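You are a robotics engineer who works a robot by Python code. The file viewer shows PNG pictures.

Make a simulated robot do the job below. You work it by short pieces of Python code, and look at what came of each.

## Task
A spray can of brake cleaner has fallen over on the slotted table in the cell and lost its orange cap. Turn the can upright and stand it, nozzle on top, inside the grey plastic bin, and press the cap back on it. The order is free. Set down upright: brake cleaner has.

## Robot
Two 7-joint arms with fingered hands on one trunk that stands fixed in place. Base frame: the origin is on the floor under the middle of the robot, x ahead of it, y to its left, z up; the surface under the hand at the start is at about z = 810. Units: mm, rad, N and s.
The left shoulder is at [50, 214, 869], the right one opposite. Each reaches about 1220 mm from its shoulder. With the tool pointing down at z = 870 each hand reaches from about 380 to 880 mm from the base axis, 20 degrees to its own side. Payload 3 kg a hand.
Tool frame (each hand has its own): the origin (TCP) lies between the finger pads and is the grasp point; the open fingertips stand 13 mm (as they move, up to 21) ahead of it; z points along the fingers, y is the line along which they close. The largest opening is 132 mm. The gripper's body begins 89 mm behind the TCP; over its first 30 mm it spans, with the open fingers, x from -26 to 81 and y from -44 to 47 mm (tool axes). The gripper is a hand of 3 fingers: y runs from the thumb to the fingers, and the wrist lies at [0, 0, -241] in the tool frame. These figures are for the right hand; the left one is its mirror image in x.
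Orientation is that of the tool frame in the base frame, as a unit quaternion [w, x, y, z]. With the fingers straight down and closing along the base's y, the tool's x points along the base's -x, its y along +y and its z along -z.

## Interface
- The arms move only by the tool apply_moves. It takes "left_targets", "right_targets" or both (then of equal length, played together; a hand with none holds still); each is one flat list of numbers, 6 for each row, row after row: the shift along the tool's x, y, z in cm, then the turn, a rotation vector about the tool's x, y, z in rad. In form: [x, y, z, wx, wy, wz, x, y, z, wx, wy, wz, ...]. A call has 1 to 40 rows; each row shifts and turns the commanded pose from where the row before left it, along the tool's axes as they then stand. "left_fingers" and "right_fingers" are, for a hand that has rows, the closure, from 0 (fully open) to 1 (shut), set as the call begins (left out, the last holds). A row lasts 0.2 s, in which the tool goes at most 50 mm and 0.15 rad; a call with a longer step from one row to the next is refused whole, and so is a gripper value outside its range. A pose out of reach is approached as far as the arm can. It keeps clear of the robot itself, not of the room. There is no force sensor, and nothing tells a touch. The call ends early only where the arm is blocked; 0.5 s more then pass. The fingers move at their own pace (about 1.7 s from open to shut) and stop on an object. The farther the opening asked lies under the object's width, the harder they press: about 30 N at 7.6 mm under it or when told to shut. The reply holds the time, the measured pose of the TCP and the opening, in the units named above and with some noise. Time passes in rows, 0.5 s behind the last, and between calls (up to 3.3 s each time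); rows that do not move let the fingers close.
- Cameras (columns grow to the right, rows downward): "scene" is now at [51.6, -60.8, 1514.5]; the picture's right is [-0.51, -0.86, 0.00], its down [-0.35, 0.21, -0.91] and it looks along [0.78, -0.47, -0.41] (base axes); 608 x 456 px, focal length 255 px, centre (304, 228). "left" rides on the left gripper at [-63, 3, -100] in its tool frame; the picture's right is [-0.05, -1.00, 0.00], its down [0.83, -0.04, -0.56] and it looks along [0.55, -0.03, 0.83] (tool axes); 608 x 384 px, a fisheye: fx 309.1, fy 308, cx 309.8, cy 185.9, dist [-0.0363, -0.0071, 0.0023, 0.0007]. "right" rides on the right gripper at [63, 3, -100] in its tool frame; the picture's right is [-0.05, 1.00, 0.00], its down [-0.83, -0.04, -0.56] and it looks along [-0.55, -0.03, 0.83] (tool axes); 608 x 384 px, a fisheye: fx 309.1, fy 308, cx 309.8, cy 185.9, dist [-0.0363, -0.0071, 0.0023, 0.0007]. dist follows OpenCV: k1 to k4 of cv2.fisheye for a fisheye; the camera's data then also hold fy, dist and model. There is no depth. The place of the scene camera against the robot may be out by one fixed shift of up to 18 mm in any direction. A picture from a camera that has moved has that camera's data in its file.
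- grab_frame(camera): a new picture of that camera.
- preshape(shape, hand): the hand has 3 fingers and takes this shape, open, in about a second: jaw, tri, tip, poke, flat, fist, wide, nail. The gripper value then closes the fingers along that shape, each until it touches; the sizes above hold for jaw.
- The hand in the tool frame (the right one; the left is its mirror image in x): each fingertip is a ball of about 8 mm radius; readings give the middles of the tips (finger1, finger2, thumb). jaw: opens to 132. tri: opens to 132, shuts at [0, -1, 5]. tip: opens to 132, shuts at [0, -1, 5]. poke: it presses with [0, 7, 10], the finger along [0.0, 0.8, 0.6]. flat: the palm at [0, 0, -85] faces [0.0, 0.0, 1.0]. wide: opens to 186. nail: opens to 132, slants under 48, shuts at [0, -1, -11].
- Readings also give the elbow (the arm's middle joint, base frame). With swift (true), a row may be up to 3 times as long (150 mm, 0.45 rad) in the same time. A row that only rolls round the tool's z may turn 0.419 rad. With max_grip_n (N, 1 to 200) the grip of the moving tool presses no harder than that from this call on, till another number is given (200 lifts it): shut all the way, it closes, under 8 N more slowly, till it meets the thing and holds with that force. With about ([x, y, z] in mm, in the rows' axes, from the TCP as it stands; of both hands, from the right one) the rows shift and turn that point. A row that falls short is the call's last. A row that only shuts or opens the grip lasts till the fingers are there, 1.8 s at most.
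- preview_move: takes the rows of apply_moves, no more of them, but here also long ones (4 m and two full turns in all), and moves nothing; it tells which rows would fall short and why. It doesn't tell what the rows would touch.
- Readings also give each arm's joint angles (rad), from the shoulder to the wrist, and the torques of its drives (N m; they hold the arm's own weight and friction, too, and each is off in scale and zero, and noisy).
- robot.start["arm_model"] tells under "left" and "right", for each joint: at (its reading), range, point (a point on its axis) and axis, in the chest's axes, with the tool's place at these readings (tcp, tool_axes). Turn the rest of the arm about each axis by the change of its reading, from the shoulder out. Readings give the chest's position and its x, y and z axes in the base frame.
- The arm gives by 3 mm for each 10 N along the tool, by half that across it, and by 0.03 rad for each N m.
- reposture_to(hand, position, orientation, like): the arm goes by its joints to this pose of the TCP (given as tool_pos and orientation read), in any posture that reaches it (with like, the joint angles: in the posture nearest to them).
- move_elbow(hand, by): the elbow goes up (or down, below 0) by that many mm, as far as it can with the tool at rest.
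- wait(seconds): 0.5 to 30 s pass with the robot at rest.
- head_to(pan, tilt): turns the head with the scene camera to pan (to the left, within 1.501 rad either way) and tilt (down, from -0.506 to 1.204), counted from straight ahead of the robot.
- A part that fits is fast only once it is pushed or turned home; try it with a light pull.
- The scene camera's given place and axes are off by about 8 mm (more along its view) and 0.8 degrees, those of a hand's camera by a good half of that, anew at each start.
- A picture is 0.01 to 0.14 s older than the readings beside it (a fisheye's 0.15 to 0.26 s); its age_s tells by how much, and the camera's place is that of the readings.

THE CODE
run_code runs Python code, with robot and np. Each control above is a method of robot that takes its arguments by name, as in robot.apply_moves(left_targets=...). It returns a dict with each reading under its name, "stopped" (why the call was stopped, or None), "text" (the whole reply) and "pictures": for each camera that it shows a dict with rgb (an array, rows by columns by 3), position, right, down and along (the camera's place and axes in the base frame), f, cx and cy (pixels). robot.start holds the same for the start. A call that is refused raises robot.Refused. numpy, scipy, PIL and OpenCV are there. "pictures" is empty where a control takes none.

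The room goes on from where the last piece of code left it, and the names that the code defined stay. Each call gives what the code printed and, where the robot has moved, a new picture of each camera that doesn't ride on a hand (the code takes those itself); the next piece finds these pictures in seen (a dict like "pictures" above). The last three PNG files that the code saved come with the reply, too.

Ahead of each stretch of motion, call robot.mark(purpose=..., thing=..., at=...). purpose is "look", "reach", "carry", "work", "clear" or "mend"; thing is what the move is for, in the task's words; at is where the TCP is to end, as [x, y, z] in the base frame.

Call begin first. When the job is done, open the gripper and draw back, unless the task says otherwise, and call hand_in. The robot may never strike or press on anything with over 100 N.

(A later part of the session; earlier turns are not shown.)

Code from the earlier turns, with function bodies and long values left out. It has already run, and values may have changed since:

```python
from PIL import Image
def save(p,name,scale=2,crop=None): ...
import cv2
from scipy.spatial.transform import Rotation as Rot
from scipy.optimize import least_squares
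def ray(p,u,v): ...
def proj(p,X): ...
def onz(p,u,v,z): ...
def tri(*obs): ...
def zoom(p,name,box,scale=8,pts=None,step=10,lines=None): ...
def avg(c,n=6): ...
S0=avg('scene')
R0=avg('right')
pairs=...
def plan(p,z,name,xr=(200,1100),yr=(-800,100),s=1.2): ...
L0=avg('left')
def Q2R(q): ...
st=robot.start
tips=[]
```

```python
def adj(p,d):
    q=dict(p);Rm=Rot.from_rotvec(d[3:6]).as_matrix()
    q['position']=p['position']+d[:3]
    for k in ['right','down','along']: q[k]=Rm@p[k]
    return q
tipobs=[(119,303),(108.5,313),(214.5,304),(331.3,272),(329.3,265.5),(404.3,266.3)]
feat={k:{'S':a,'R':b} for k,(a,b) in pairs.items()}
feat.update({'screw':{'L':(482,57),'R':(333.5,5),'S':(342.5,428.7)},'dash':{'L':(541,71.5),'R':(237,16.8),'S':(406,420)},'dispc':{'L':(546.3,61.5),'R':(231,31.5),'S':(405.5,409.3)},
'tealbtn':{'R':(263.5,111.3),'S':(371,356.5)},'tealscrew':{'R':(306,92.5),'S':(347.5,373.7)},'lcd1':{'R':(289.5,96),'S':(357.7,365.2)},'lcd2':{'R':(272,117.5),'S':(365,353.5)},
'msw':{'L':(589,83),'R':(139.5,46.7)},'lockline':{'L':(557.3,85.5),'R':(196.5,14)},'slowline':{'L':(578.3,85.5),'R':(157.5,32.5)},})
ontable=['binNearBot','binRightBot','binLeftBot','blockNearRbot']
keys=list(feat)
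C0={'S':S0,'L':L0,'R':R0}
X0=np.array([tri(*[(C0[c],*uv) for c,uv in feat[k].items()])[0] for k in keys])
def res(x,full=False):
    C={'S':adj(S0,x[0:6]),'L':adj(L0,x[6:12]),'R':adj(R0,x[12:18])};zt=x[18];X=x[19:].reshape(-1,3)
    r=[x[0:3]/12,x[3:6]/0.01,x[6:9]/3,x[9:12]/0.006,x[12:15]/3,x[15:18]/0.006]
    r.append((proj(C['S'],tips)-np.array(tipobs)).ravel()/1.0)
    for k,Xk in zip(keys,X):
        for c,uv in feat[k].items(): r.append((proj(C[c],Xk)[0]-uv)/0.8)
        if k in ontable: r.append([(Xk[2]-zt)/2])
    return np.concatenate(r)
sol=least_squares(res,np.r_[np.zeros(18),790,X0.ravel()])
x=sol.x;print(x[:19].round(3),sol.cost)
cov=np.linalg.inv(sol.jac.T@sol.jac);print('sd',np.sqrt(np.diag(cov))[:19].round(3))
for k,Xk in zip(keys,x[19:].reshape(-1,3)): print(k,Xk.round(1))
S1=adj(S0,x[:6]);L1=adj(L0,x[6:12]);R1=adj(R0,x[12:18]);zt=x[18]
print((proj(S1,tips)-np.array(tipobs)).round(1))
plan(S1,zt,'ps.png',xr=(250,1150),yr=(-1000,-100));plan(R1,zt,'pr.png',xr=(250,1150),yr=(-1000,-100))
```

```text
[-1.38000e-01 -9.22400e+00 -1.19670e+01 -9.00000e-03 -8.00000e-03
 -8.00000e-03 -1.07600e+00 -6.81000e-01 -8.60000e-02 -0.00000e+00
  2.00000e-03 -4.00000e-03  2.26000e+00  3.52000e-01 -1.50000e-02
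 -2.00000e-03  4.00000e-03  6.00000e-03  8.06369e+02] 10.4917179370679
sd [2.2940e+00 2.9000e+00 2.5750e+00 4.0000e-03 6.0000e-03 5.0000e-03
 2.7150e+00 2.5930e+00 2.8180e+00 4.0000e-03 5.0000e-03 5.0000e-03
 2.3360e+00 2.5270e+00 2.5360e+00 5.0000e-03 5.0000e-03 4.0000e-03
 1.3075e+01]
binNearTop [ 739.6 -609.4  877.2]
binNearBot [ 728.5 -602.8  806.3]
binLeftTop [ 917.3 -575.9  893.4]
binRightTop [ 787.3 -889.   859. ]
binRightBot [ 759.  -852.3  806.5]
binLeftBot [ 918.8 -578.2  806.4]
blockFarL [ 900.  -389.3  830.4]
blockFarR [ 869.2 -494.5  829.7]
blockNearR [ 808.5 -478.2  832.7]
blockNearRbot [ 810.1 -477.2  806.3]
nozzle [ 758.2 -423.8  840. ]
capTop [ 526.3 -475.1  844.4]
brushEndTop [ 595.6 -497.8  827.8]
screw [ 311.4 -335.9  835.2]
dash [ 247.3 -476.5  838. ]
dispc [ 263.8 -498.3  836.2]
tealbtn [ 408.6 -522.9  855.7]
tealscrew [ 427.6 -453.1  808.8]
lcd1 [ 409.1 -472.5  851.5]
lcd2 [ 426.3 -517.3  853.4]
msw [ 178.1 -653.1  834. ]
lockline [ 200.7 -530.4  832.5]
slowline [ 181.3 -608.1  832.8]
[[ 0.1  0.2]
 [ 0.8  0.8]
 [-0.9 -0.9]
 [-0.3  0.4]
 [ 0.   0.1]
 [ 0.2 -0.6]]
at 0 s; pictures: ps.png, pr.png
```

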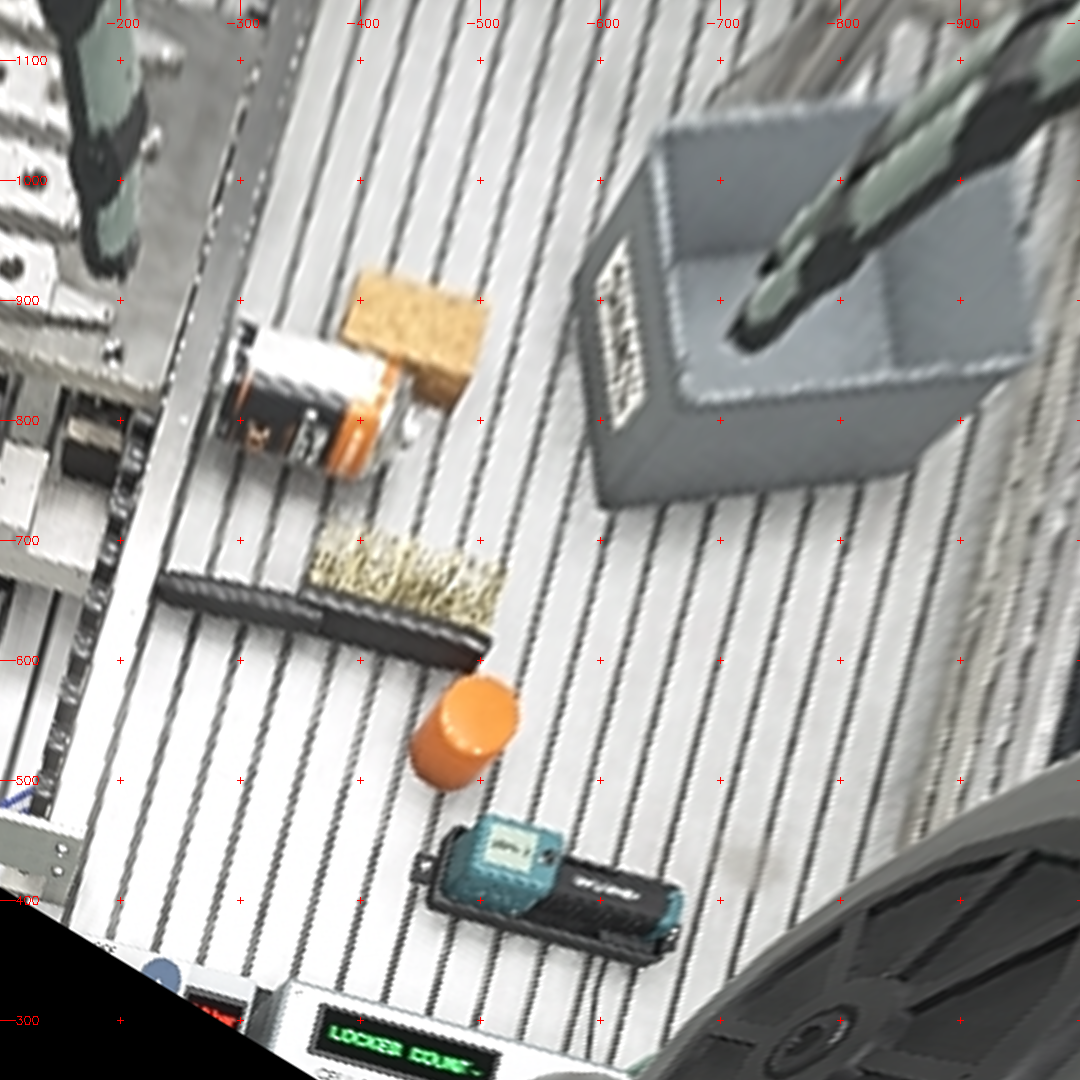

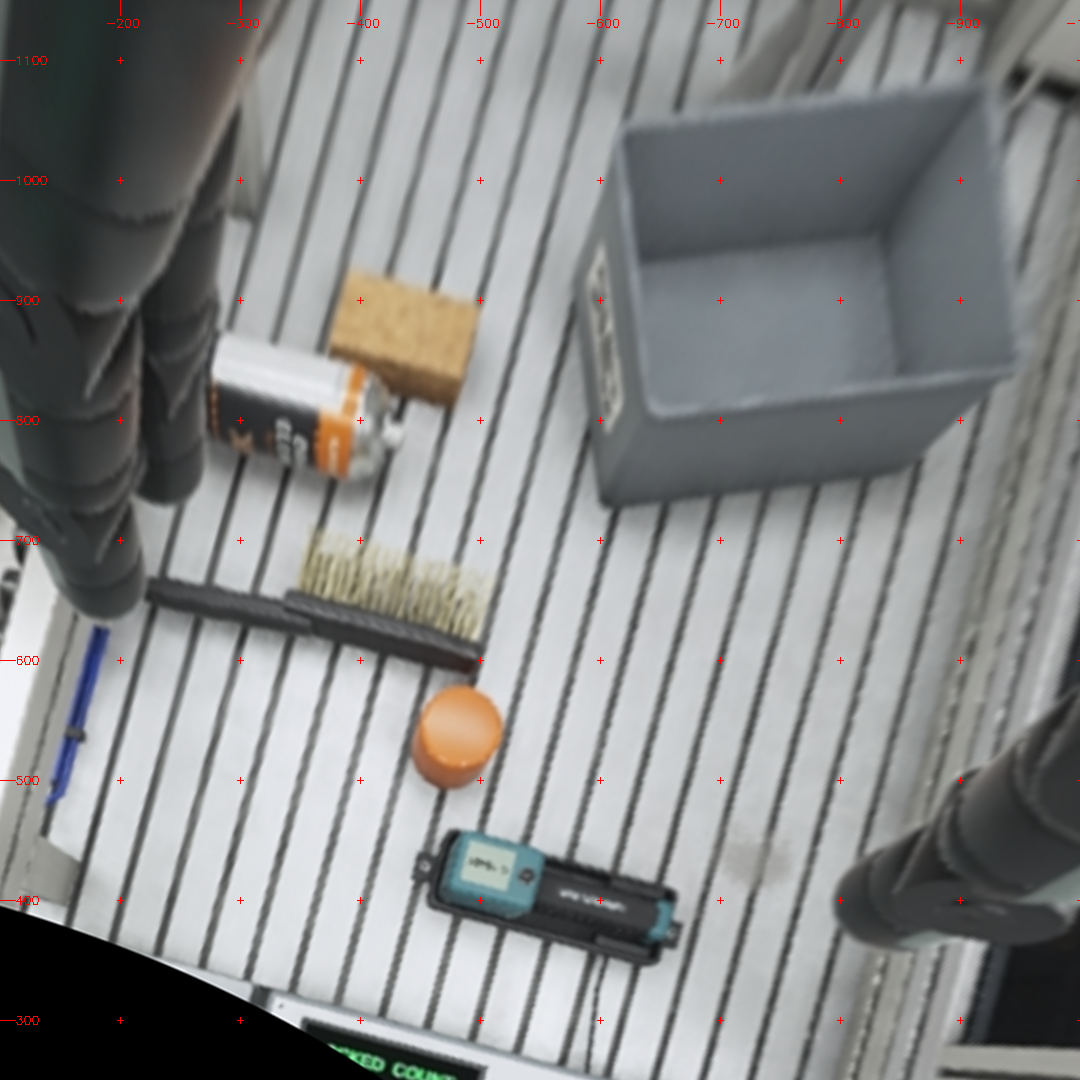

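```python
def res2(x):
    return np.r_[res(x),(x[18]-810)/3]
sol=least_squares(res2,sol.x);x=sol.x;print(x[:19].round(3))
for k,Xk in zip(keys,x[19:].reshape(-1,3)): print(k,Xk.round(1))
S1=adj(S0,x[:6]);L1=adj(L0,x[6:12]);R1=adj(R0,x[12:18]);zt=x[18]
dS=x[:6].copy();dR0=x[12:18].copy()
plan(S1,843,'ps.png',xr=(600,950),yr=(-550,-150),s=2.5);plan(R1,843,'pr.png',xr=(600,950),yr=(-550,-150),s=2.5)
zoom(S0,'s.png',(100,0,460,456),3,step=20)
```

```text
[-1.95000e-01 -8.98600e+00 -1.22740e+01 -1.00000e-02 -9.00000e-03
 -9.00000e-03 -1.15700e+00 -7.16000e-01 -3.80000e-02 -0.00000e+00
  2.00000e-03 -4.00000e-03  2.12500e+00  4.37000e-01  1.44000e-01
 -2.00000e-03  4.00000e-03  6.00000e-03  8.09815e+02]
binNearTop [ 737.7 -608.   879.3]
binNearBot [ 725.9 -601.   809.8]
binLeftTop [ 914.9 -574.7  895.5]
binRightTop [ 782.2 -883.3  864.2]
binRightBot [ 756.2 -849.   809.9]
binLeftBot [ 915.2 -576.5  809.8]
blockFarL [ 898.2 -388.8  832.2]
blockFarR [ 867.2 -493.7  831.8]
blockNearR [ 806.9 -477.5  834.6]
blockNearRbot [ 807.1 -476.1  809.7]
nozzle [ 756.9 -423.3  841.6]
capTop [ 525.8 -474.6  845.5]
brushEndTop [ 594.8 -497.2  829.2]
screw [ 311.4 -335.7  835.8]
dash [ 247.3 -476.2  838.6]
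dispc [ 263.9 -498.   836.8]
tealbtn [ 408.4 -522.5  856.6]
tealscrew [ 427.4 -452.7  809.8]
lcd1 [ 408.9 -472.1  852.4]
lcd2 [ 426.  -516.9  854.3]
msw [ 178.3 -652.5  834.8]
lockline [ 200.9 -530.   833.2]
slowline [ 181.5 -607.6  833.6]
at 0 s; pictures: ps.png, pr.png, s.png
```

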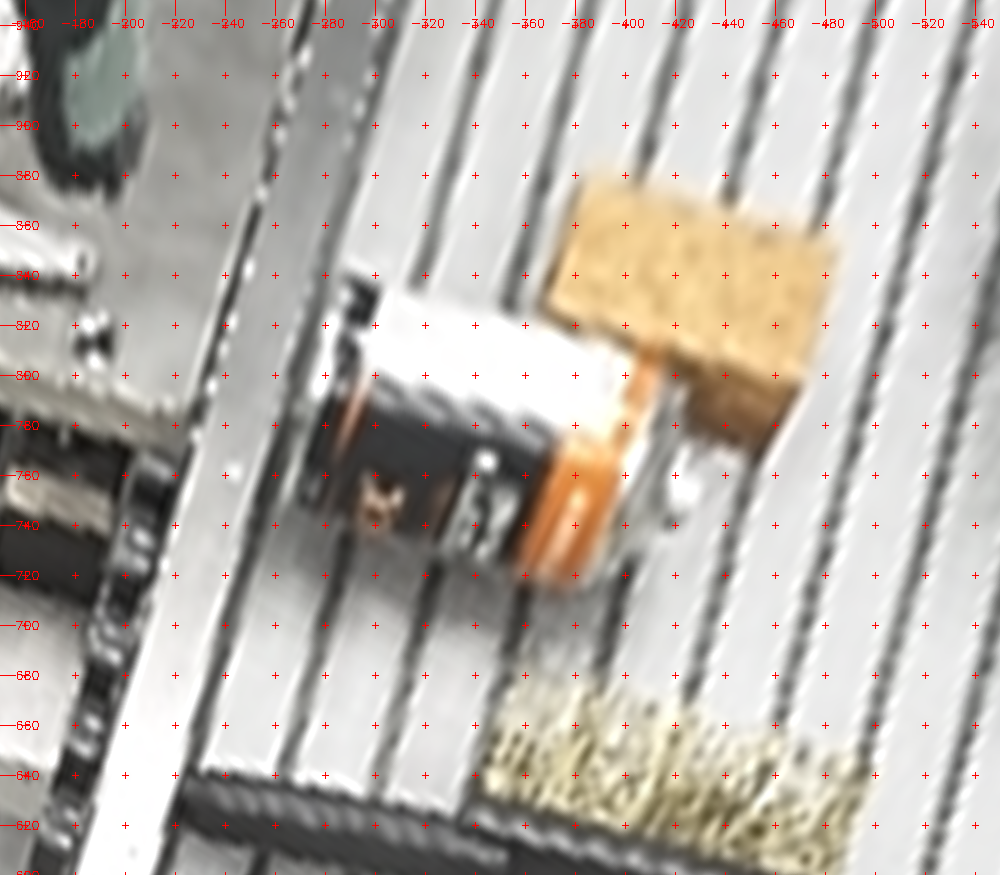

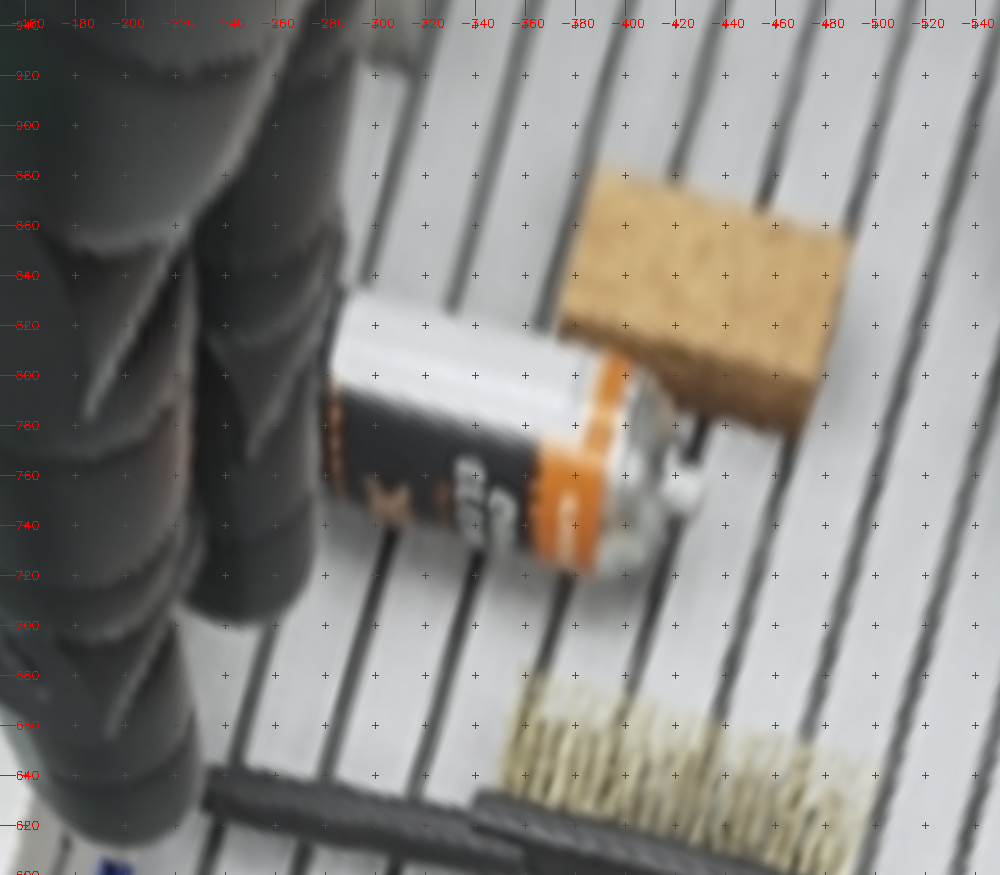

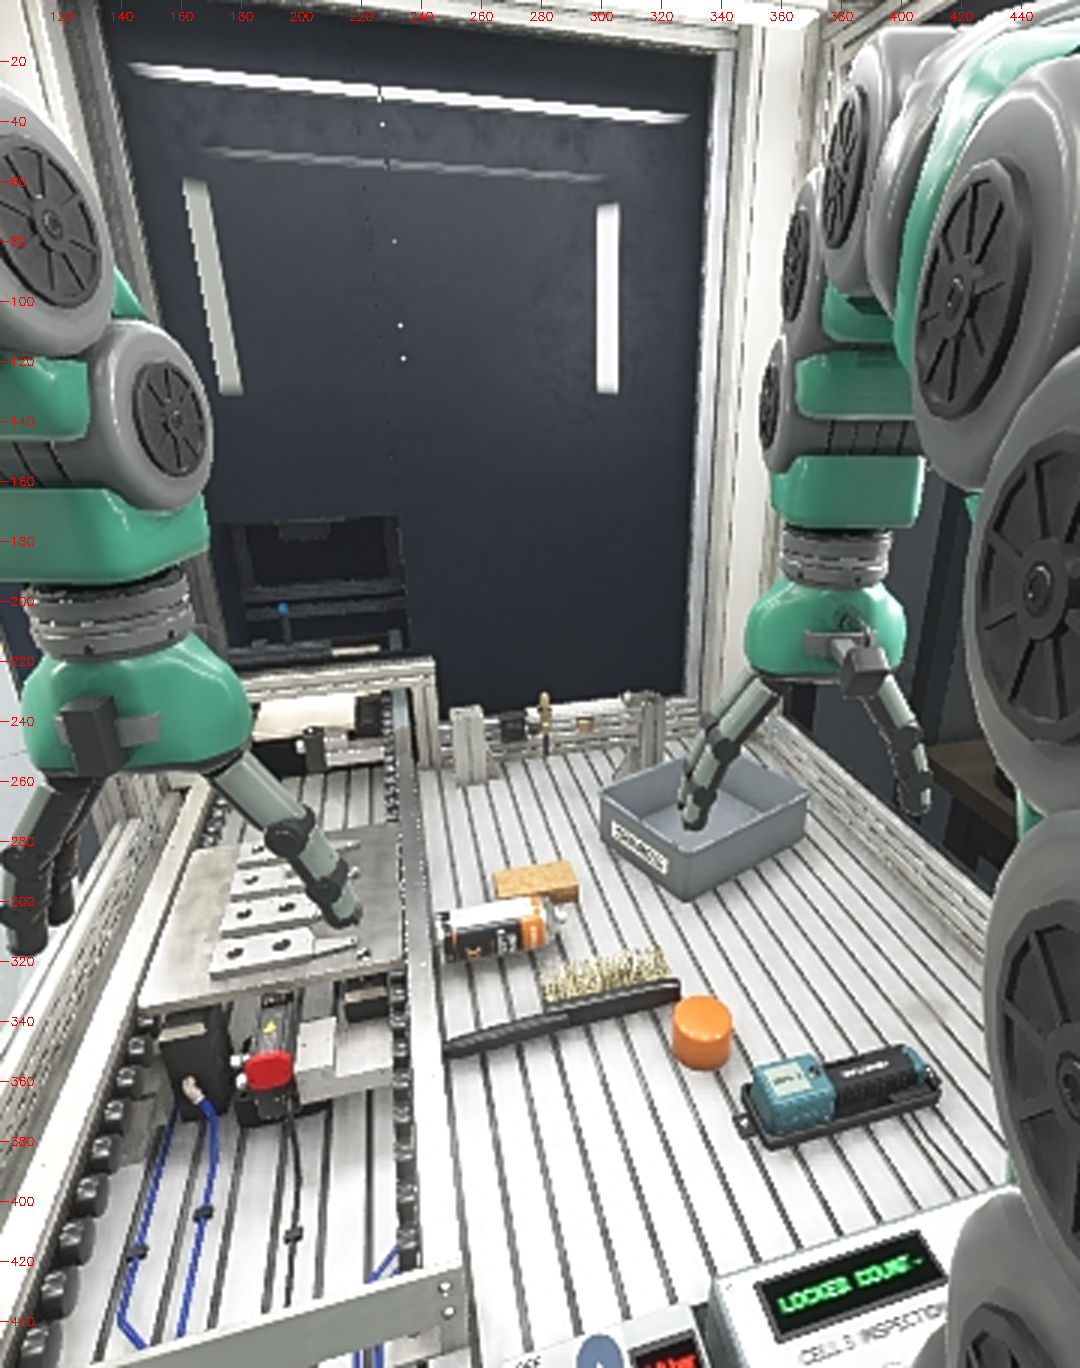

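```python
from scipy.spatial.transform import Slerp
from scipy.interpolate import CubicSpline
UP=np.array([0,0,1.])
def unit(v): v=np.array(v,float);return v/np.linalg.norm(v)
def frame(x,z):
    z=unit(z);x=unit(np.array(x)-z*(np.array(x)@z));return np.c_[x,np.cross(z,x),z]
def tilted(head,t):
    # tool points to heading (deg), t deg from straight down, camera underneath/behind
    h=np.radians(head);t=np.radians(t);o=np.array([np.cos(h),np.sin(h),0])
    return frame(-o*np.cos(t)-UP*np.sin(t),o*np.sin(t)-UP*np.cos(t))
def rows_of(poses,start):
    p,Rm=start;out=[]
    for q,Q in poses:
        out+=list(Rm.T@(np.array(q)-p)/10)+list(Rot.from_matrix(Rm.T@Q).as_rotvec());p,Rm=np.array(q,float),Q
    return [float(v) for v in out]
cmd=(np.array([351.9,-400.3,1238.3]),frame([-0.8896,0.4568,0],[0,0,-1]))
n=unit([-0.21,-0.978,0]);canbase=np.array([790,-272,843.])
G=canbase+85*n;RG=frame(-n+UP,-n-UP)
pre=G-110*RG[:,2]
Pl=np.array([808,-686,898.]);RP=tilted(-32,45)
seq=[(pre,RG),(G,RG),(G+[0,0,70],RG),(Pl+[0,0,110],RP),(Pl,RP),(Pl-100*RP[:,2],RP)]
r=robot.preview_move(right_targets=rows_of(seq,cmd));print(r['text']);print(r.keys())
for t in [20,25,30,35,40]:
    r=robot.preview_move(right_targets=rows_of([(np.array([808,-686,1040.]),tilted(-32,t)),(np.array([808,-686,945.]),tilted(-32,t))],cmd));print(t,r['text'])
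```

```text
every row is in reach
right fingertips at the last pose, as now bent (base frame): [[783.0, -584.0, 957.0], [797.0, -593.0, 974.0], [711.0, -714.0, 966.0]]
dict_keys(['stopped', 'text', 'every row is in reach', 'right fingertips at the last pose, as now bent (base frame)', 'pictures'])
20 right hand would fall short: row 1, 2 (row 1: the arm can't take that pose from this posture; short by 72.0 mm and 0.052 rad; no clear posture reaches the last pose from here; it does with the tool turned by [0.052, -0.244, 0.07] rad about the base axes)
right fingertips at the last pose, as now bent (base frame): [[839.0, -619.0, 936.0], [858.0, -631.0, 945.0], [769.0, -751.0, 941.0]]
25 right hand would fall short: row 1 (row 1: the arm can't take that pose from this posture; short by 26.0 mm and 0.017 rad; another posture of the arm reaches the last pose)
right fingertips at the last pose, as now bent (base frame): [[840.0, -619.0, 936.0], [858.0, -631.0, 946.0], [770.0, -751.0, 942.0]]
30 every row is in reach
right fingertips at the last pose, as now bent (base frame): [[841.0, -619.0, 935.0], [858.0, -630.0, 947.0], [770.0, -751.0, 942.0]]
35 every row is in reach
right fingertips at the last pose, as now bent (base frame): [[841.0, -620.0, 934.0], [858.0, -630.0, 948.0], [770.0, -751.0, 942.0]]
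40 every row is in reach
right fingertips at the last pose, as now bent (base frame): [[842.0, -620.0, 934.0], [858.0, -630.0, 949.0], [770.0, -751.0, 942.0]]
at 0 s; pictures: scene
```

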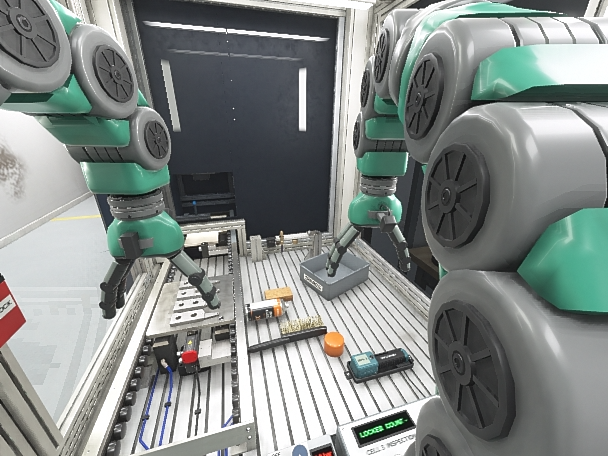

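```python
def path(way,start=None,vmax=42,wmax=0.12,ease=True,minrows=1):
    # way: list of (pos,R); smooth path through them, eased at both ends
    start=start or cmd
    pts=[start]+list(way)
    ps=np.array([p for p,_ in pts],float);Rs=Rot.from_matrix([R_ for _,R_ in pts])
    d=[max(np.linalg.norm(ps[i+1]-ps[i])/vmax,(Rs[i].inv()*Rs[i+1]).magnitude()/wmax,1e-3) for i in range(len(pts)-1)]
    t=np.r_[0,np.cumsum(d)]
    from scipy.interpolate import PchipInterpolator
    from scipy.spatial.transform import RotationSpline
    if len(pts)>2:
        fp=PchipInterpolator(t,ps);rv=(Rs[0].inv()*Rs).as_rotvec();fr_=PchipInterpolator(t,rv);fr=lambda u:Rs[0]*Rot.from_rotvec(fr_(u))
    else:
        fp=lambda u:ps[0]+np.outer(np.atleast_1d(u)/t[-1],ps[1]-ps[0]);fr=Slerp(t,Rs)
    u=np.linspace(0,t[-1],600);pp=fp(u);rr=fr(u)
    ds=np.maximum(np.linalg.norm(np.diff(pp,axis=0),axis=1)/vmax,(rr[:-1].inv()*rr[1:]).magnitude()/wmax)
    s=np.r_[0,np.cumsum(ds)];L=s[-1]
    N=max(int(np.ceil(L+(2 if ease else 0))),minrows)
    while True:
        w=np.ones(N)
        if ease and N>=3:
            w[0]=w[-1]=0.35
            if N>=5: w[1]=w[-2]=0.72
        if L/w.sum()<=1.0: break
        N+=1
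    ss=np.cumsum(w)/w.sum()*L
    uu=np.clip(np.interp(ss,s,u),0,t[-1]);uu[-1]=t[-1]
    return [(p,R_) for p,R_ in zip(fp(uu),fr(uu).as_matrix())]
last=None
def report(r):
    global last
    last=r
    p=np.array(r['right_tool_pos']);Rm=Q2R(r['right_orientation'])
    print('t',r['time'],'stopped',r['stopped'],'pos',p,'err',(p-cmd[0]).round(1),'roterr(tool)',Rot.from_matrix(cmd[1].T@Rm).as_rotvec().round(4),'open',r['right_opening'])
    print('  tips',r['right_fingertips'],'\n  q',r['right_joint angles'],'tau',r['right_joint torques'],'elbow',r['right_elbow'])
def go(poses,fingers=None,**kw):
    global cmd
    a=dict(right_targets=rows_of(poses,cmd),**kw)
    if fingers is not None: a['right_fingers']=fingers
    r=robot.apply_moves(**a)
    cmd=(np.array(poses[-1][0],float),poses[-1][1]);report(r)
    if r['stopped']: print(r['text'])
    return r
pre=G+55*n+110*UP
ps=path([(pre,RG)])
print(len(ps),robot.preview_move(right_targets=rows_of(ps,cmd))['text'])
robot.mark(purpose='reach',thing='spray can of brake cleaner',at=[float(v) for v in G])
r=go(ps,fingers=0.3)
R2=avg('right');S2=avg('scene')
save(R2,'r.png',2)
```

```text
15 every row is in reach
right fingertips at the last pose, as now bent (base frame): [[836.0, -413.0, 958.0], [832.0, -430.0, 941.0], [688.0, -391.0, 950.0]]
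t 3.5 stopped None pos [ 763.2 -408.8  952.1] err [ 2.6  0.1 -0.9] roterr(tool) [ 0.004  -0.0052 -0.0031] open 90.3
  tips [[12.0, 54.1, 5.5], [-12.9, 53.7, 6.3], [-0.8, -55.4, 3.6]] 
  q [0.536, 0.435, 0.042, 0.031, 0.75, 0.653, -0.199] tau [1.82, -18.03, 2.59, -9.27, 1.62, 0.85, 0.09] elbow [492.6, -509.7, 1177.5]
at 4 s; pictures: scene, r.png
```

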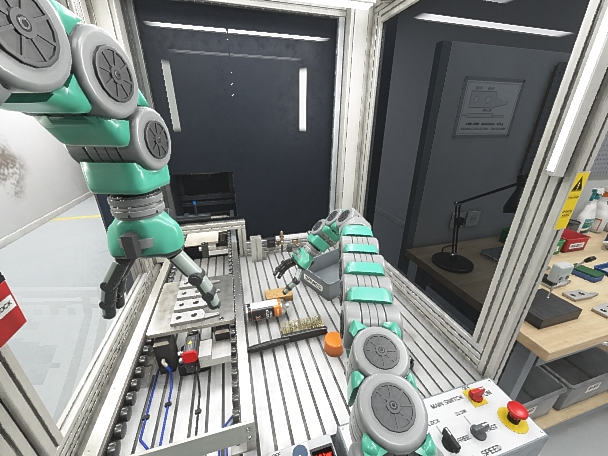

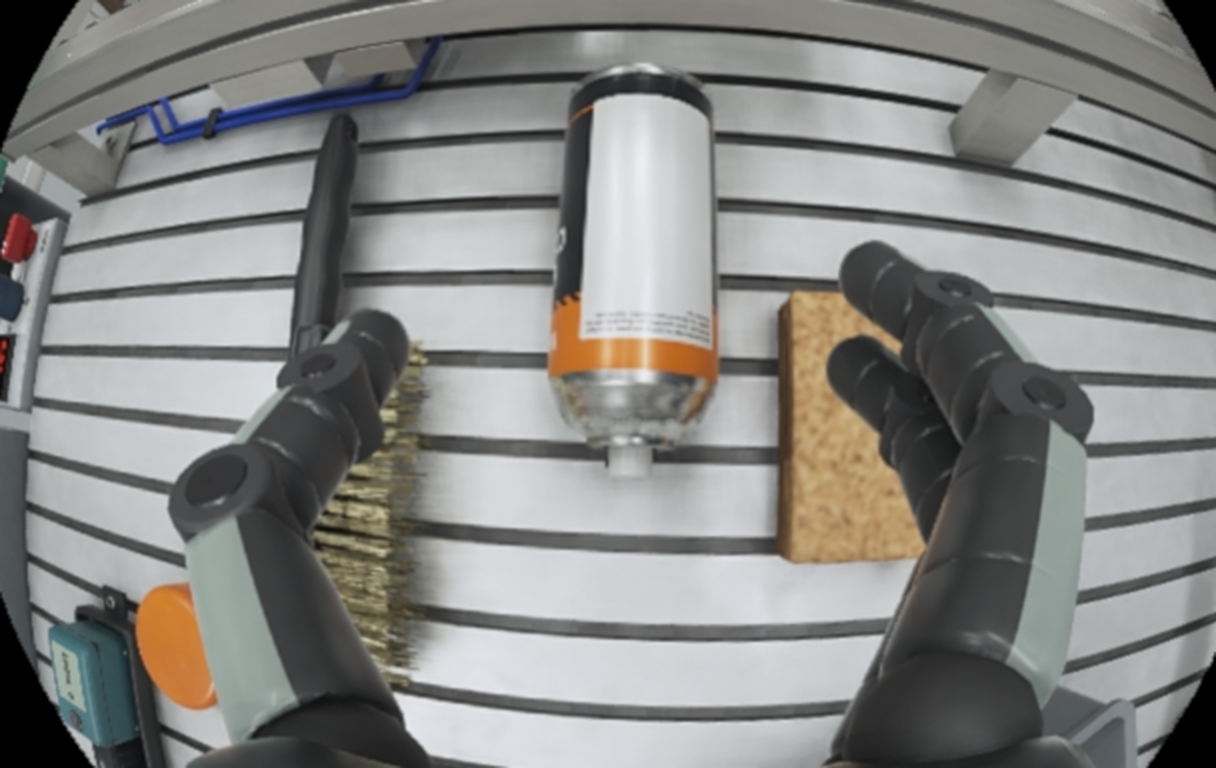

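```python
zoom(R2,'r.png',(255,20,475,300),4)
zoom(R2,'r2.png',(10,270,130,384),8)
zoom(S2,'s.png',(235,220,380,370),8)
print({k:v for k,v in R2.items() if k!='rgb'})
r=robot.preview_move(right_targets=[0,0,0,0,0,0]);print(r['text'])
```

```text
{'position': array([ 757.8, -435.6, 1067.2]), 'right': array([ 0.9694, -0.2426, -0.0374]), 'down': array([-0.2451, -0.9503, -0.1916]), 'along': array([ 0.0109,  0.1949, -0.9808]), 'f': 309.1, 'cx': 309.8, 'cy': 185.9, 'fy': 308.0, 'dist': array([-0.0363, -0.0071,  0.0023,  0.0007]), 'model': 'fisheye', 'age_s': 0.234}
every row is in reach
right fingertips at the last pose, as now bent (base frame): [[816.0, -408.0, 957.0], [813.0, -425.0, 940.0], [707.0, -395.0, 950.0]]
at 4 s; pictures: scene, r.png, r2.png, s.png
```

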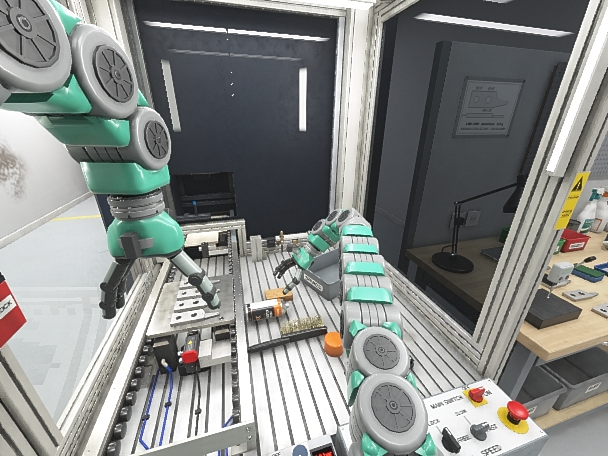

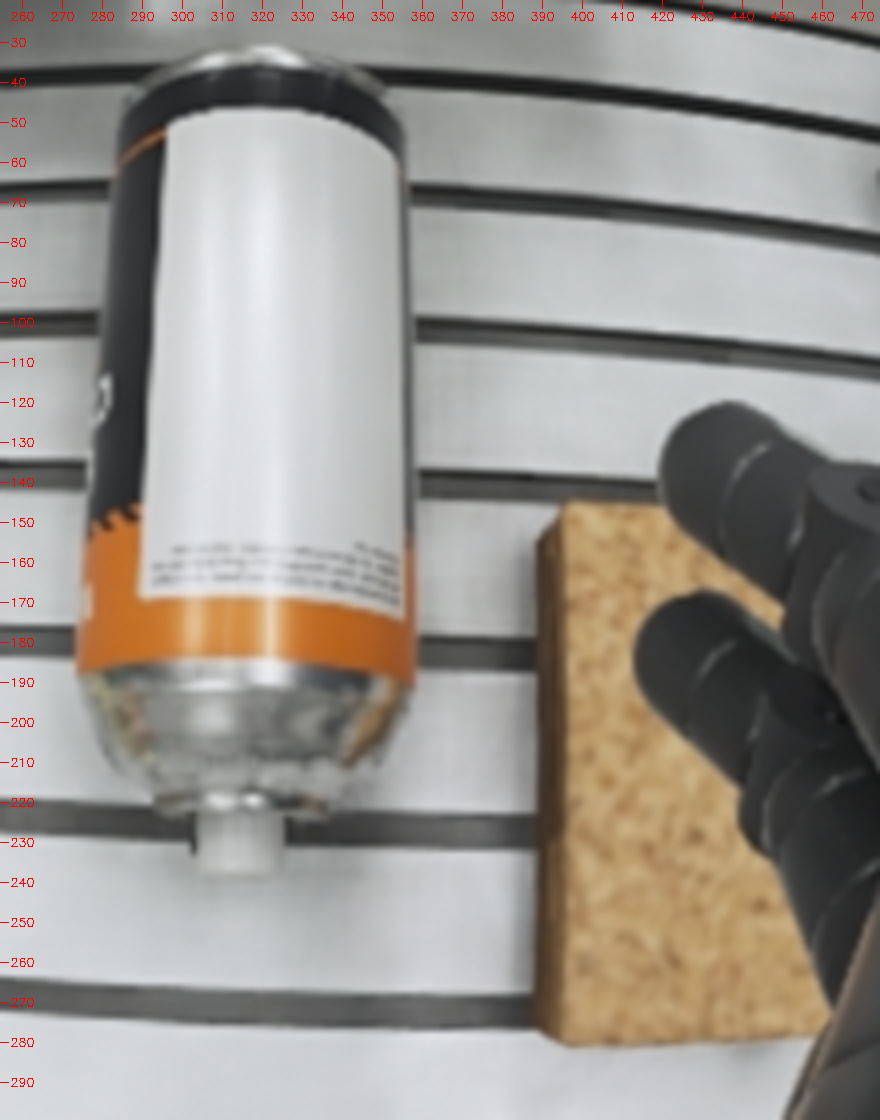

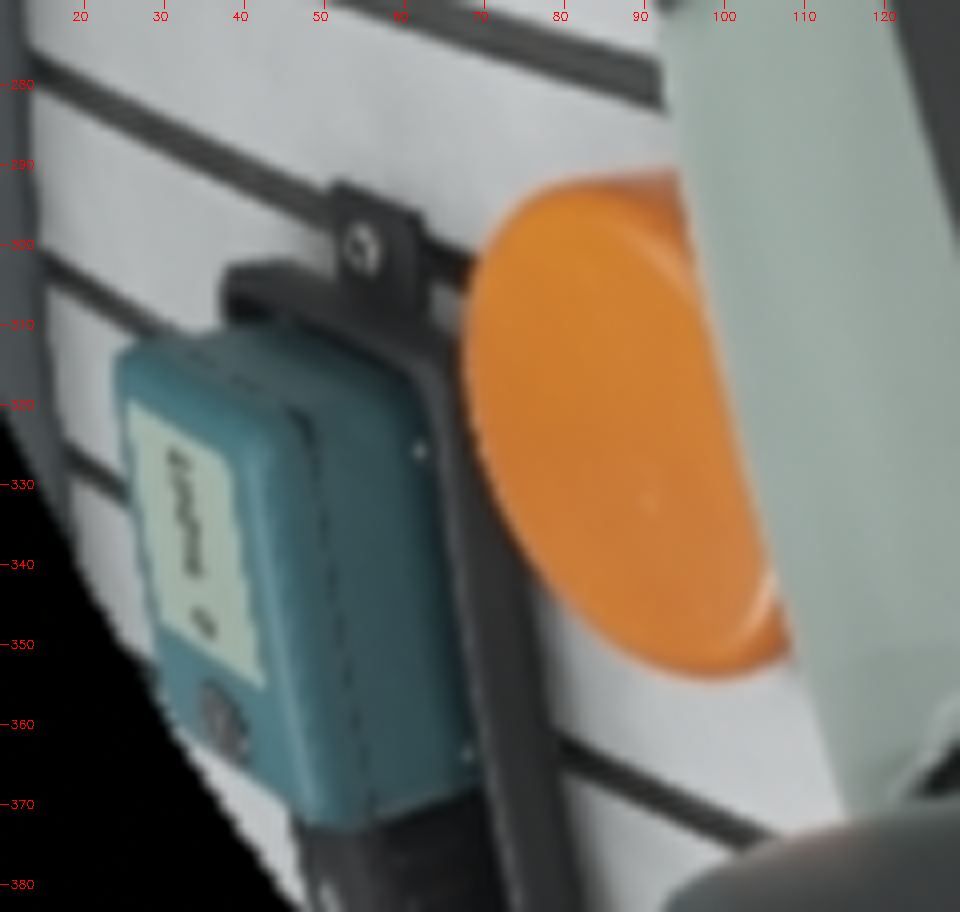

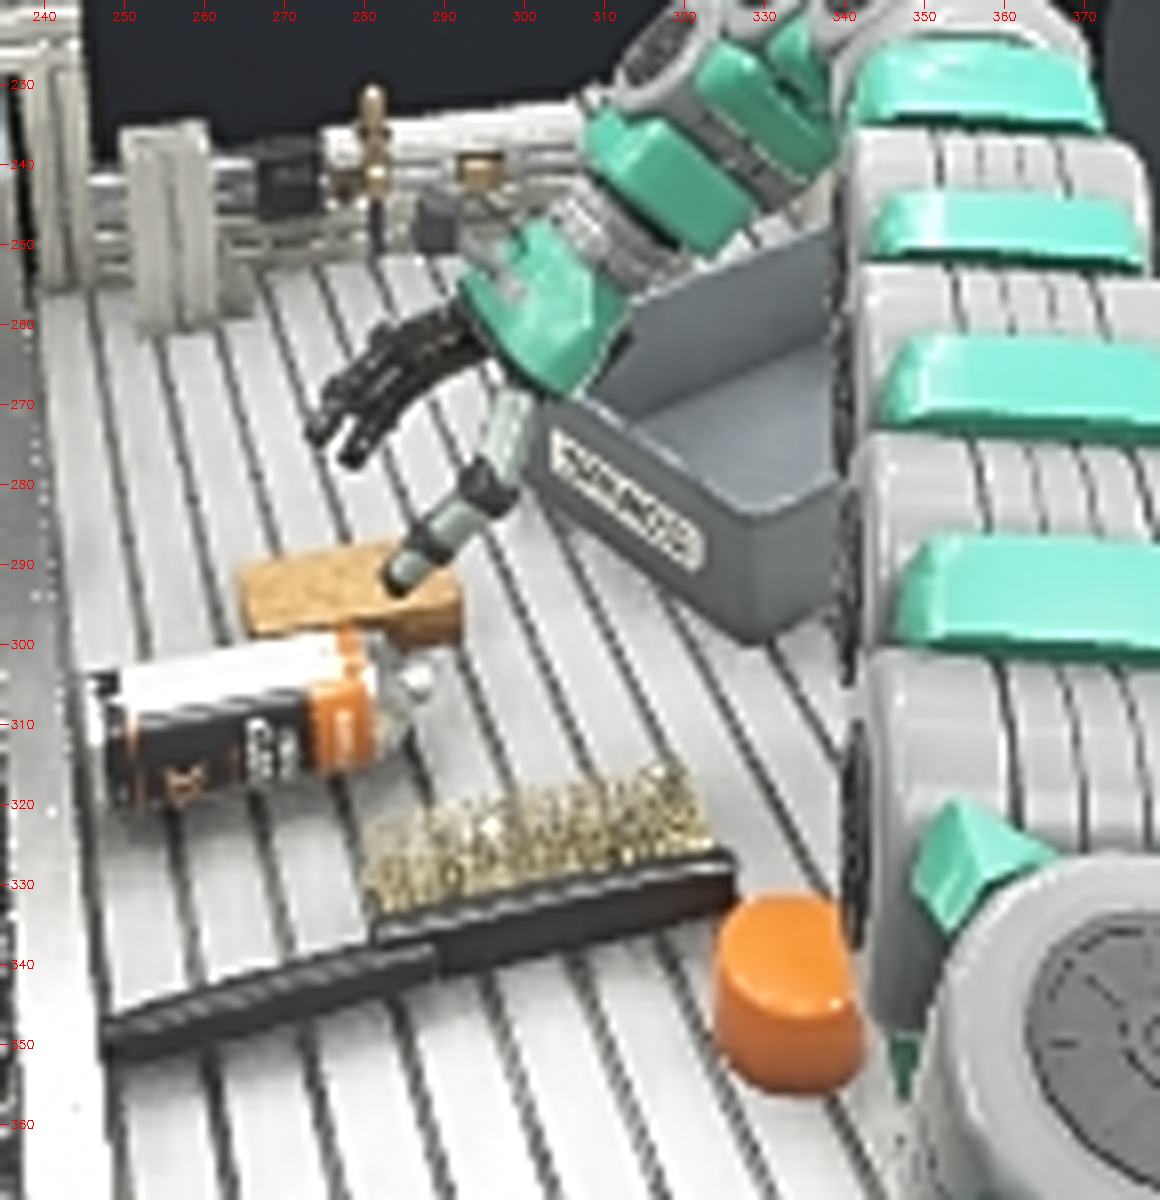

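```python
def adjc(p,d):
    # correction given in the camera's own axes
    q=dict(p);B=np.c_[p['right'],p['down'],p['along']];B2=B@Rot.from_rotvec(d[3:6]).as_matrix()
    q['position']=p['position']+B@d[:3];q['right'],q['down'],q['along']=B2.T
    return q
feat['blockNearR']['R2']=(395.5,281);feat['blockNearRbot']['R2']=(388.7,276)
feat['tealbtn']['R2']=(37,359.5);feat['tealscrew']['R2']=(54.7,300.3);feat['lcd1']['R2']=(25.5,319.5);feat['lcd2']['R2']=(42.5,355.5)
feat['nozzle']['R2']=(314.5,231.5)
feat['blockNearL']={'R2':(396,144.7),'R':(423,232)}
feat['labelcorner']={'R2':(289.5,169),'R':(407,217.5)}
feat.pop('blockNearL');feat.pop('labelcorner')
keys=list(feat)
tips2=[np.array(last['right_tool_pos'])+Q2R(last['right_orientation'])@np.array(t) for t in last['right_fingertips']]
tipobs2=[(274.5,273.3),(278.3,276.3),(284.3,291.5)]
views={'R':R0,'R2':R2}
def cams(x):
    C={'S':adj(S0,x[0:6]),'L':adj(L0,x[6:12])}
    for i,k in enumerate(views): C[k]=adjc(adjc(views[k],x[12:18]),x[19+6*i:25+6*i])
    return C
def res(x):
    C=cams(x);zt=x[18];nv=19+6*len(views);X=x[nv:].reshape(-1,3)
    r=[x[0:3]/12,x[3:6]/0.01,x[6:9]/3,x[9:12]/0.006,x[12:15]/3,x[15:18]/0.006,[(zt-810)/5],(x[19:nv].reshape(-1,6)/[.5,.5,.5,.002,.002,.002]).ravel()]
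    r.append((proj(C['S'],tips+tips2)-np.array(tipobs+tipobs2)).ravel()/1.0)
    for k,Xk in zip(keys,X):
        for c,uv in feat[k].items(): r.append((proj(C[c],Xk)[0]-uv)/0.8)
        if k in ontable: r.append([(Xk[2]-zt)/1])
    return np.concatenate(r)
def solve():
    global x,C,XX,zt
    C0={'S':S1,'L':L1,**views}
    X0=np.array([tri(*[(C0[c],*uv) for c,uv in feat[k].items()])[0] for k in keys])
    sol=least_squares(res,np.r_[np.zeros(18),810,np.zeros(6*len(views)),X0.ravel()],loss='soft_l1');x=sol.x
    np.set_printoptions(suppress=True)
    print(x[:19].round(4),sol.cost);cov=np.linalg.inv(sol.jac.T@sol.jac);print('sd',np.sqrt(np.diag(cov))[:19].round(4))
    C=cams(x);zt=x[18];XX=dict(zip(keys,x[19+6*len(views):].reshape(-1,3)))
    for k in keys: print(k,XX[k].round(1),{c:(proj(C[c],XX[k])[0]-uv).round(1).tolist() for c,uv in feat[k].items()})
solve()
print((proj(C['S'],tips+tips2)-np.array(tipobs+tipobs2)).round(1))
sil=[(284,60),(282.3,75),(280.3,95),(276.3,145),(274.3,170),(273.3,185),(355.8,62),(356.8,85),(358,120),(358.6,160),(358.5,188)]
def canres(v,cam):
    c=np.array([v[0],-350,zt+v[2]]);a=np.array([np.cos(v[1]),np.sin(v[1]),0]);out=[]
    for u,w in sil:
        o,d=ray(cam,u,w);m=unit(np.cross(a,d));out.append(abs((o-c)@m)-v[2])
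    return out
s=least_squares(canres,[772,np.radians(-102),33],args=(C['R2'],));print(s.x,np.degrees(s.x[1]),np.round(s.fun,2))
rad=s.x[2];n=np.array([np.cos(s.x[1]),np.sin(s.x[1]),0]);cc=np.array([s.x[0],-350,zt+rad])
for nm,uv,h in [('base',(320,31),rad),('orange end',(317,184),rad),('rim end',(317,191),rad),('valve',(315,221.5),15),('tip',(314,238.5),7)]:
    X=onz(C['R2'],*uv,zt+rad+h);print(nm,X.round(1),((X-cc)@n).round(1))
side=np.cross(UP,n)
for nm,uv,z in [('block',(396,144.7),834),('block',(395.5,281),834),('bristle',(212,172),830),('bristle',(212,230),830),('bristle',(212,200),815)]:
    X=onz(C['R2'],*uv,z);print(nm,X.round(1),((X-cc)@n).round(1),((X-cc)@side).round(1))
```

```text
[ -0.6698  -7.4365 -13.7836  -0.0127  -0.0118  -0.0102  -0.952   -1.0455
   0.2126  -0.0014   0.0017  -0.005    7.4827   1.4109  -1.5913  -0.0018
  -0.0108  -0.0116 808.1018] 15.062860244519582
sd [2.0075 2.223  2.1227 0.0035 0.0039 0.0036 2.8153 2.814  2.8364 0.0046
 0.0053 0.006  2.4299 2.207  2.411  0.0042 0.0044 0.0056 3.805 ]
binNearTop [ 739.  -609.8  881.5] {'S': [0.4, 0.4], 'R': [0.2, 0.2]}
binNearBot [ 730.2 -605.3  808.1] {'S': [0.0, -0.0], 'R': [0.0, -0.0]}
binLeftTop [ 913.7 -575.5  899.4] {'S': [-0.1, -0.2], 'R': [-0.1, -0.1]}
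binRightTop [ 807.4 -912.7  845.8] {'S': [-0.1, -0.0], 'R': [-0.1, -0.0]}
binRightBot [ 762.6 -858.1  808.1] {'S': [-0.5, 0.2], 'R': [-0.3, 0.1]}
binLeftBot [ 920.8 -580.9  808.1] {'S': [-0.3, -0.4], 'R': [-0.2, -0.2]}
blockFarL [ 897.8 -390.7  834.3] {'S': [-0.2, -0.5], 'R': [-0.2, -0.3]}
blockFarR [ 867.5 -495.6  834. ] {'S': [-0.0, -0.0], 'R': [-0.0, -0.0]}
blockNearR [ 811.7 -480.8  832.6] {'S': [-0.0, 0.3], 'R': [-0.1, 0.3], 'R2': [-0.0, -0.1]}
blockNearRbot [ 811.8 -479.2  808. ] {'S': [-0.3, -0.4], 'R': [-0.1, -0.0], 'R2': [-0.1, 0.0]}
nozzle [ 760.1 -427.7  839.6] {'S': [0.2, 0.0], 'R': [-1.2, 0.2], 'R2': [-0.0, -0.3]}
capTop [ 526.7 -475.7  846.9] {'S': [0.2, 0.1], 'R': [0.1, 0.0]}
brushEndTop [ 595.4 -498.5  831.2] {'S': [0.6, 0.3], 'R': [0.3, 0.2]}
screw [ 311.9 -336.   837.6] {'L': [0.6, -0.3], 'R': [0.1, -0.1], 'S': [-0.3, 0.4]}
dash [ 247.7 -476.5  840. ] {'L': [-0.1, -0.0], 'R': [-0.5, -0.2], 'S': [-0.7, -0.1]}
dispc [ 264.2 -498.5  838.1] {'L': [-0.1, 0.1], 'R': [0.0, 0.1], 'S': [0.0, -0.0]}
tealbtn [ 409.2 -523.   857.4] {'R': [0.4, -0.2], 'S': [0.1, 0.1], 'R2': [-0.1, 0.3]}
tealscrew [ 428.4 -453.3  810.3] {'R': [0.4, -0.1], 'S': [-0.1, 0.2], 'R2': [-0.1, 0.3]}
lcd1 [ 408.7 -472.5  856.5] {'R': [-0.0, 0.0], 'S': [0.6, -0.3], 'R2': [0.1, -0.3]}
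lcd2 [ 426.5 -516.4  856.6] {'R': [0.8, -0.3], 'S': [0.2, 0.1], 'R2': [-0.1, 0.5]}
msw [ 176.1 -657.   832.4] {'L': [-0.2, 0.3], 'R': [0.0, 0.2]}
lockline [ 200.3 -531.4  833.1] {'L': [0.1, -0.2], 'R': [-0.0, -0.2]}
slowline [ 179.9 -610.7  832. ] {'L': [-0.2, 0.3], 'R': [0.0, 0.2]}
[[-0.   0.1]
 [ 0.7  0.7]
 [-0.7 -1. ]
 [-0.2  0.4]
 [ 0.1  0.2]
 [ 0.1 -0.5]
 [-0.2 -0.2]
 [ 0.5  0. ]
 [ 0.4 -0.6]]
[781.33717484  -1.83902428  31.73158036] -105.36832983867988 [-0.39 -0.15  0.01  0.02  0.23  0.27 -0.39 -0.22  0.09  0.26  0.26]
base [ 801.6 -278.   871.6] -74.8
orange end [ 769.4 -399.8  871.6] 51.2
rim end [ 768.3 -404.3  871.6] 55.8
valve [ 762.3 -421.9  854.8] 74.4
tip [ 758.7 -433.1  846.8] 86.1
block [ 840.5 -375.7  834. ] 9.2 63.8
block [ 811.5 -480.6  834. ] 117.9 63.7
bristle [ 687.6 -360.6  830. ] 35.1 -87.6
bristle [ 678.9 -408.4  830. ] 83.5 -83.2
bristle [ 678.5 -380.6  815. ] 56.8 -91.0
at 4 s; pictures: none, as the robot has not moved
```

```python
def ball(p,X,r=8,N=40):
    d=unit(X-p['position']);a=unit(np.cross(d,[0.3,0.5,0.8]));b=np.cross(d,a);D=np.linalg.norm(X-p['position']);rr=r*D/np.sqrt(D*D-r*r)
    t=np.linspace(0,2*np.pi,N,endpoint=False);return proj(p,X+rr*(np.outer(np.cos(t),a)+np.outer(np.sin(t),b)))
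pts=np.vstack([ball(R2,X) for X in tips2])
zoom(R2,'r.png',(400,110,490,220),9,pts=pts);zoom(R2,'r2.png',(150,140,220,220),10,pts=pts)
pts=np.vstack([ball(R0,X) for X in tips[3:]])
zoom(R0,'r3.png',(120,110,520,220),3,pts=pts)
```

```text
at 4 s; pictures: r.png, r2.png, r3.png
```

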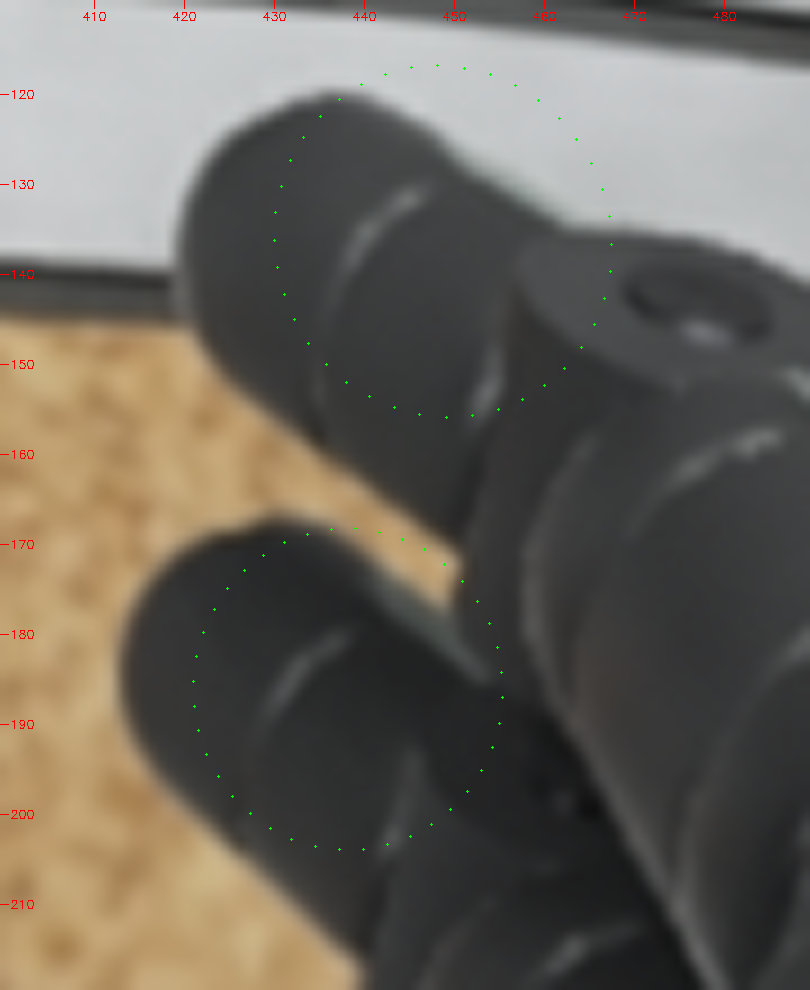

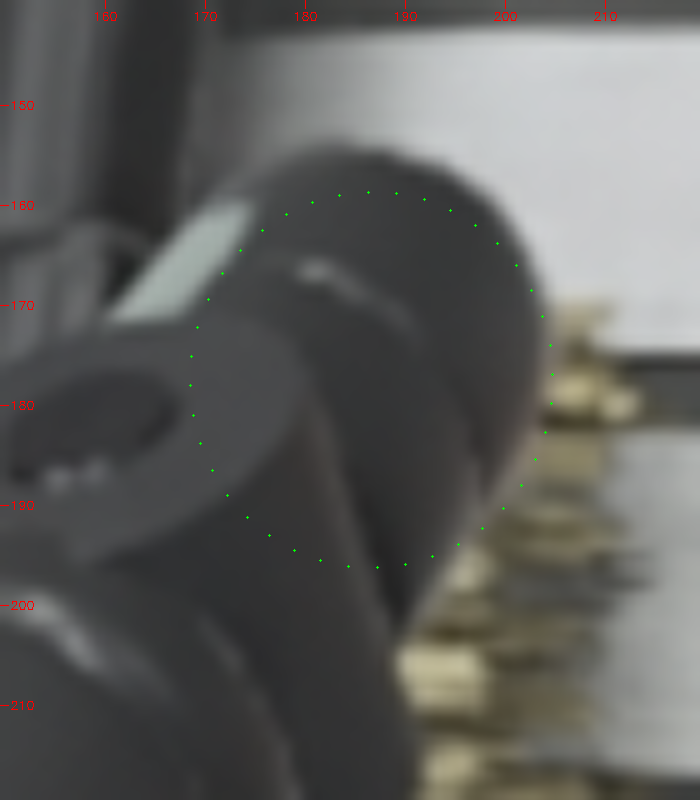

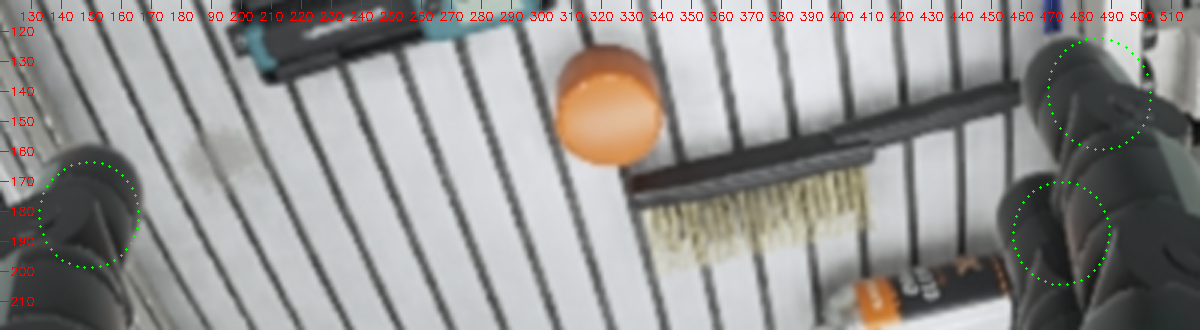

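```python
def tool_of(p):
    # tool pose implied by the nominal camera pose
    Bt=np.c_[unit([-0.05,1,0]),unit([-0.83,-0.04,-0.56]),unit([-0.55,-0.03,0.83])]
    return Bt
rs=[robot.grab_frame(camera='right') for i in range(10)]
print(rs[0].keys())
print(np.std([r['pictures']['right']['position'] for r in rs],0),np.std([r['pictures']['right']['along'] for r in rs],0))
print(rs[0]['text'])
Rm=Q2R(last['right_orientation'])
print(Rm.T@(R2['position']-np.array(last['right_tool_pos'])),(Rm.T@np.c_[R2['right'],R2['down'],R2['along']]).T)
Rm=Q2R(st['right_orientation'])
print(Rm.T@(R0['position']-np.array(st['right_tool_pos'])),(Rm.T@np.c_[R0['right'],R0['down'],R0['along']]).T)
```

```text
dict_keys(['stopped', 'text', 'taken', 'pictures'])
[0. 0. 0.] [0. 0. 0.]
taken
[  61.53461528    0.13303074 -101.03901932] [[-0.05332105  0.99857176 -0.00109294]
 [-0.83160468 -0.04490234 -0.55341855]
 [-0.55276877 -0.02863918  0.83288651]]
[  63.7002546     1.23594668 -101.4       ] [[-0.0523773   0.99862496 -0.0012    ]
 [-0.83028494 -0.04417514 -0.5556    ]
 [-0.55483596 -0.02813894  0.8314    ]]
at 4 s; pictures: none, as the robot has not moved
```

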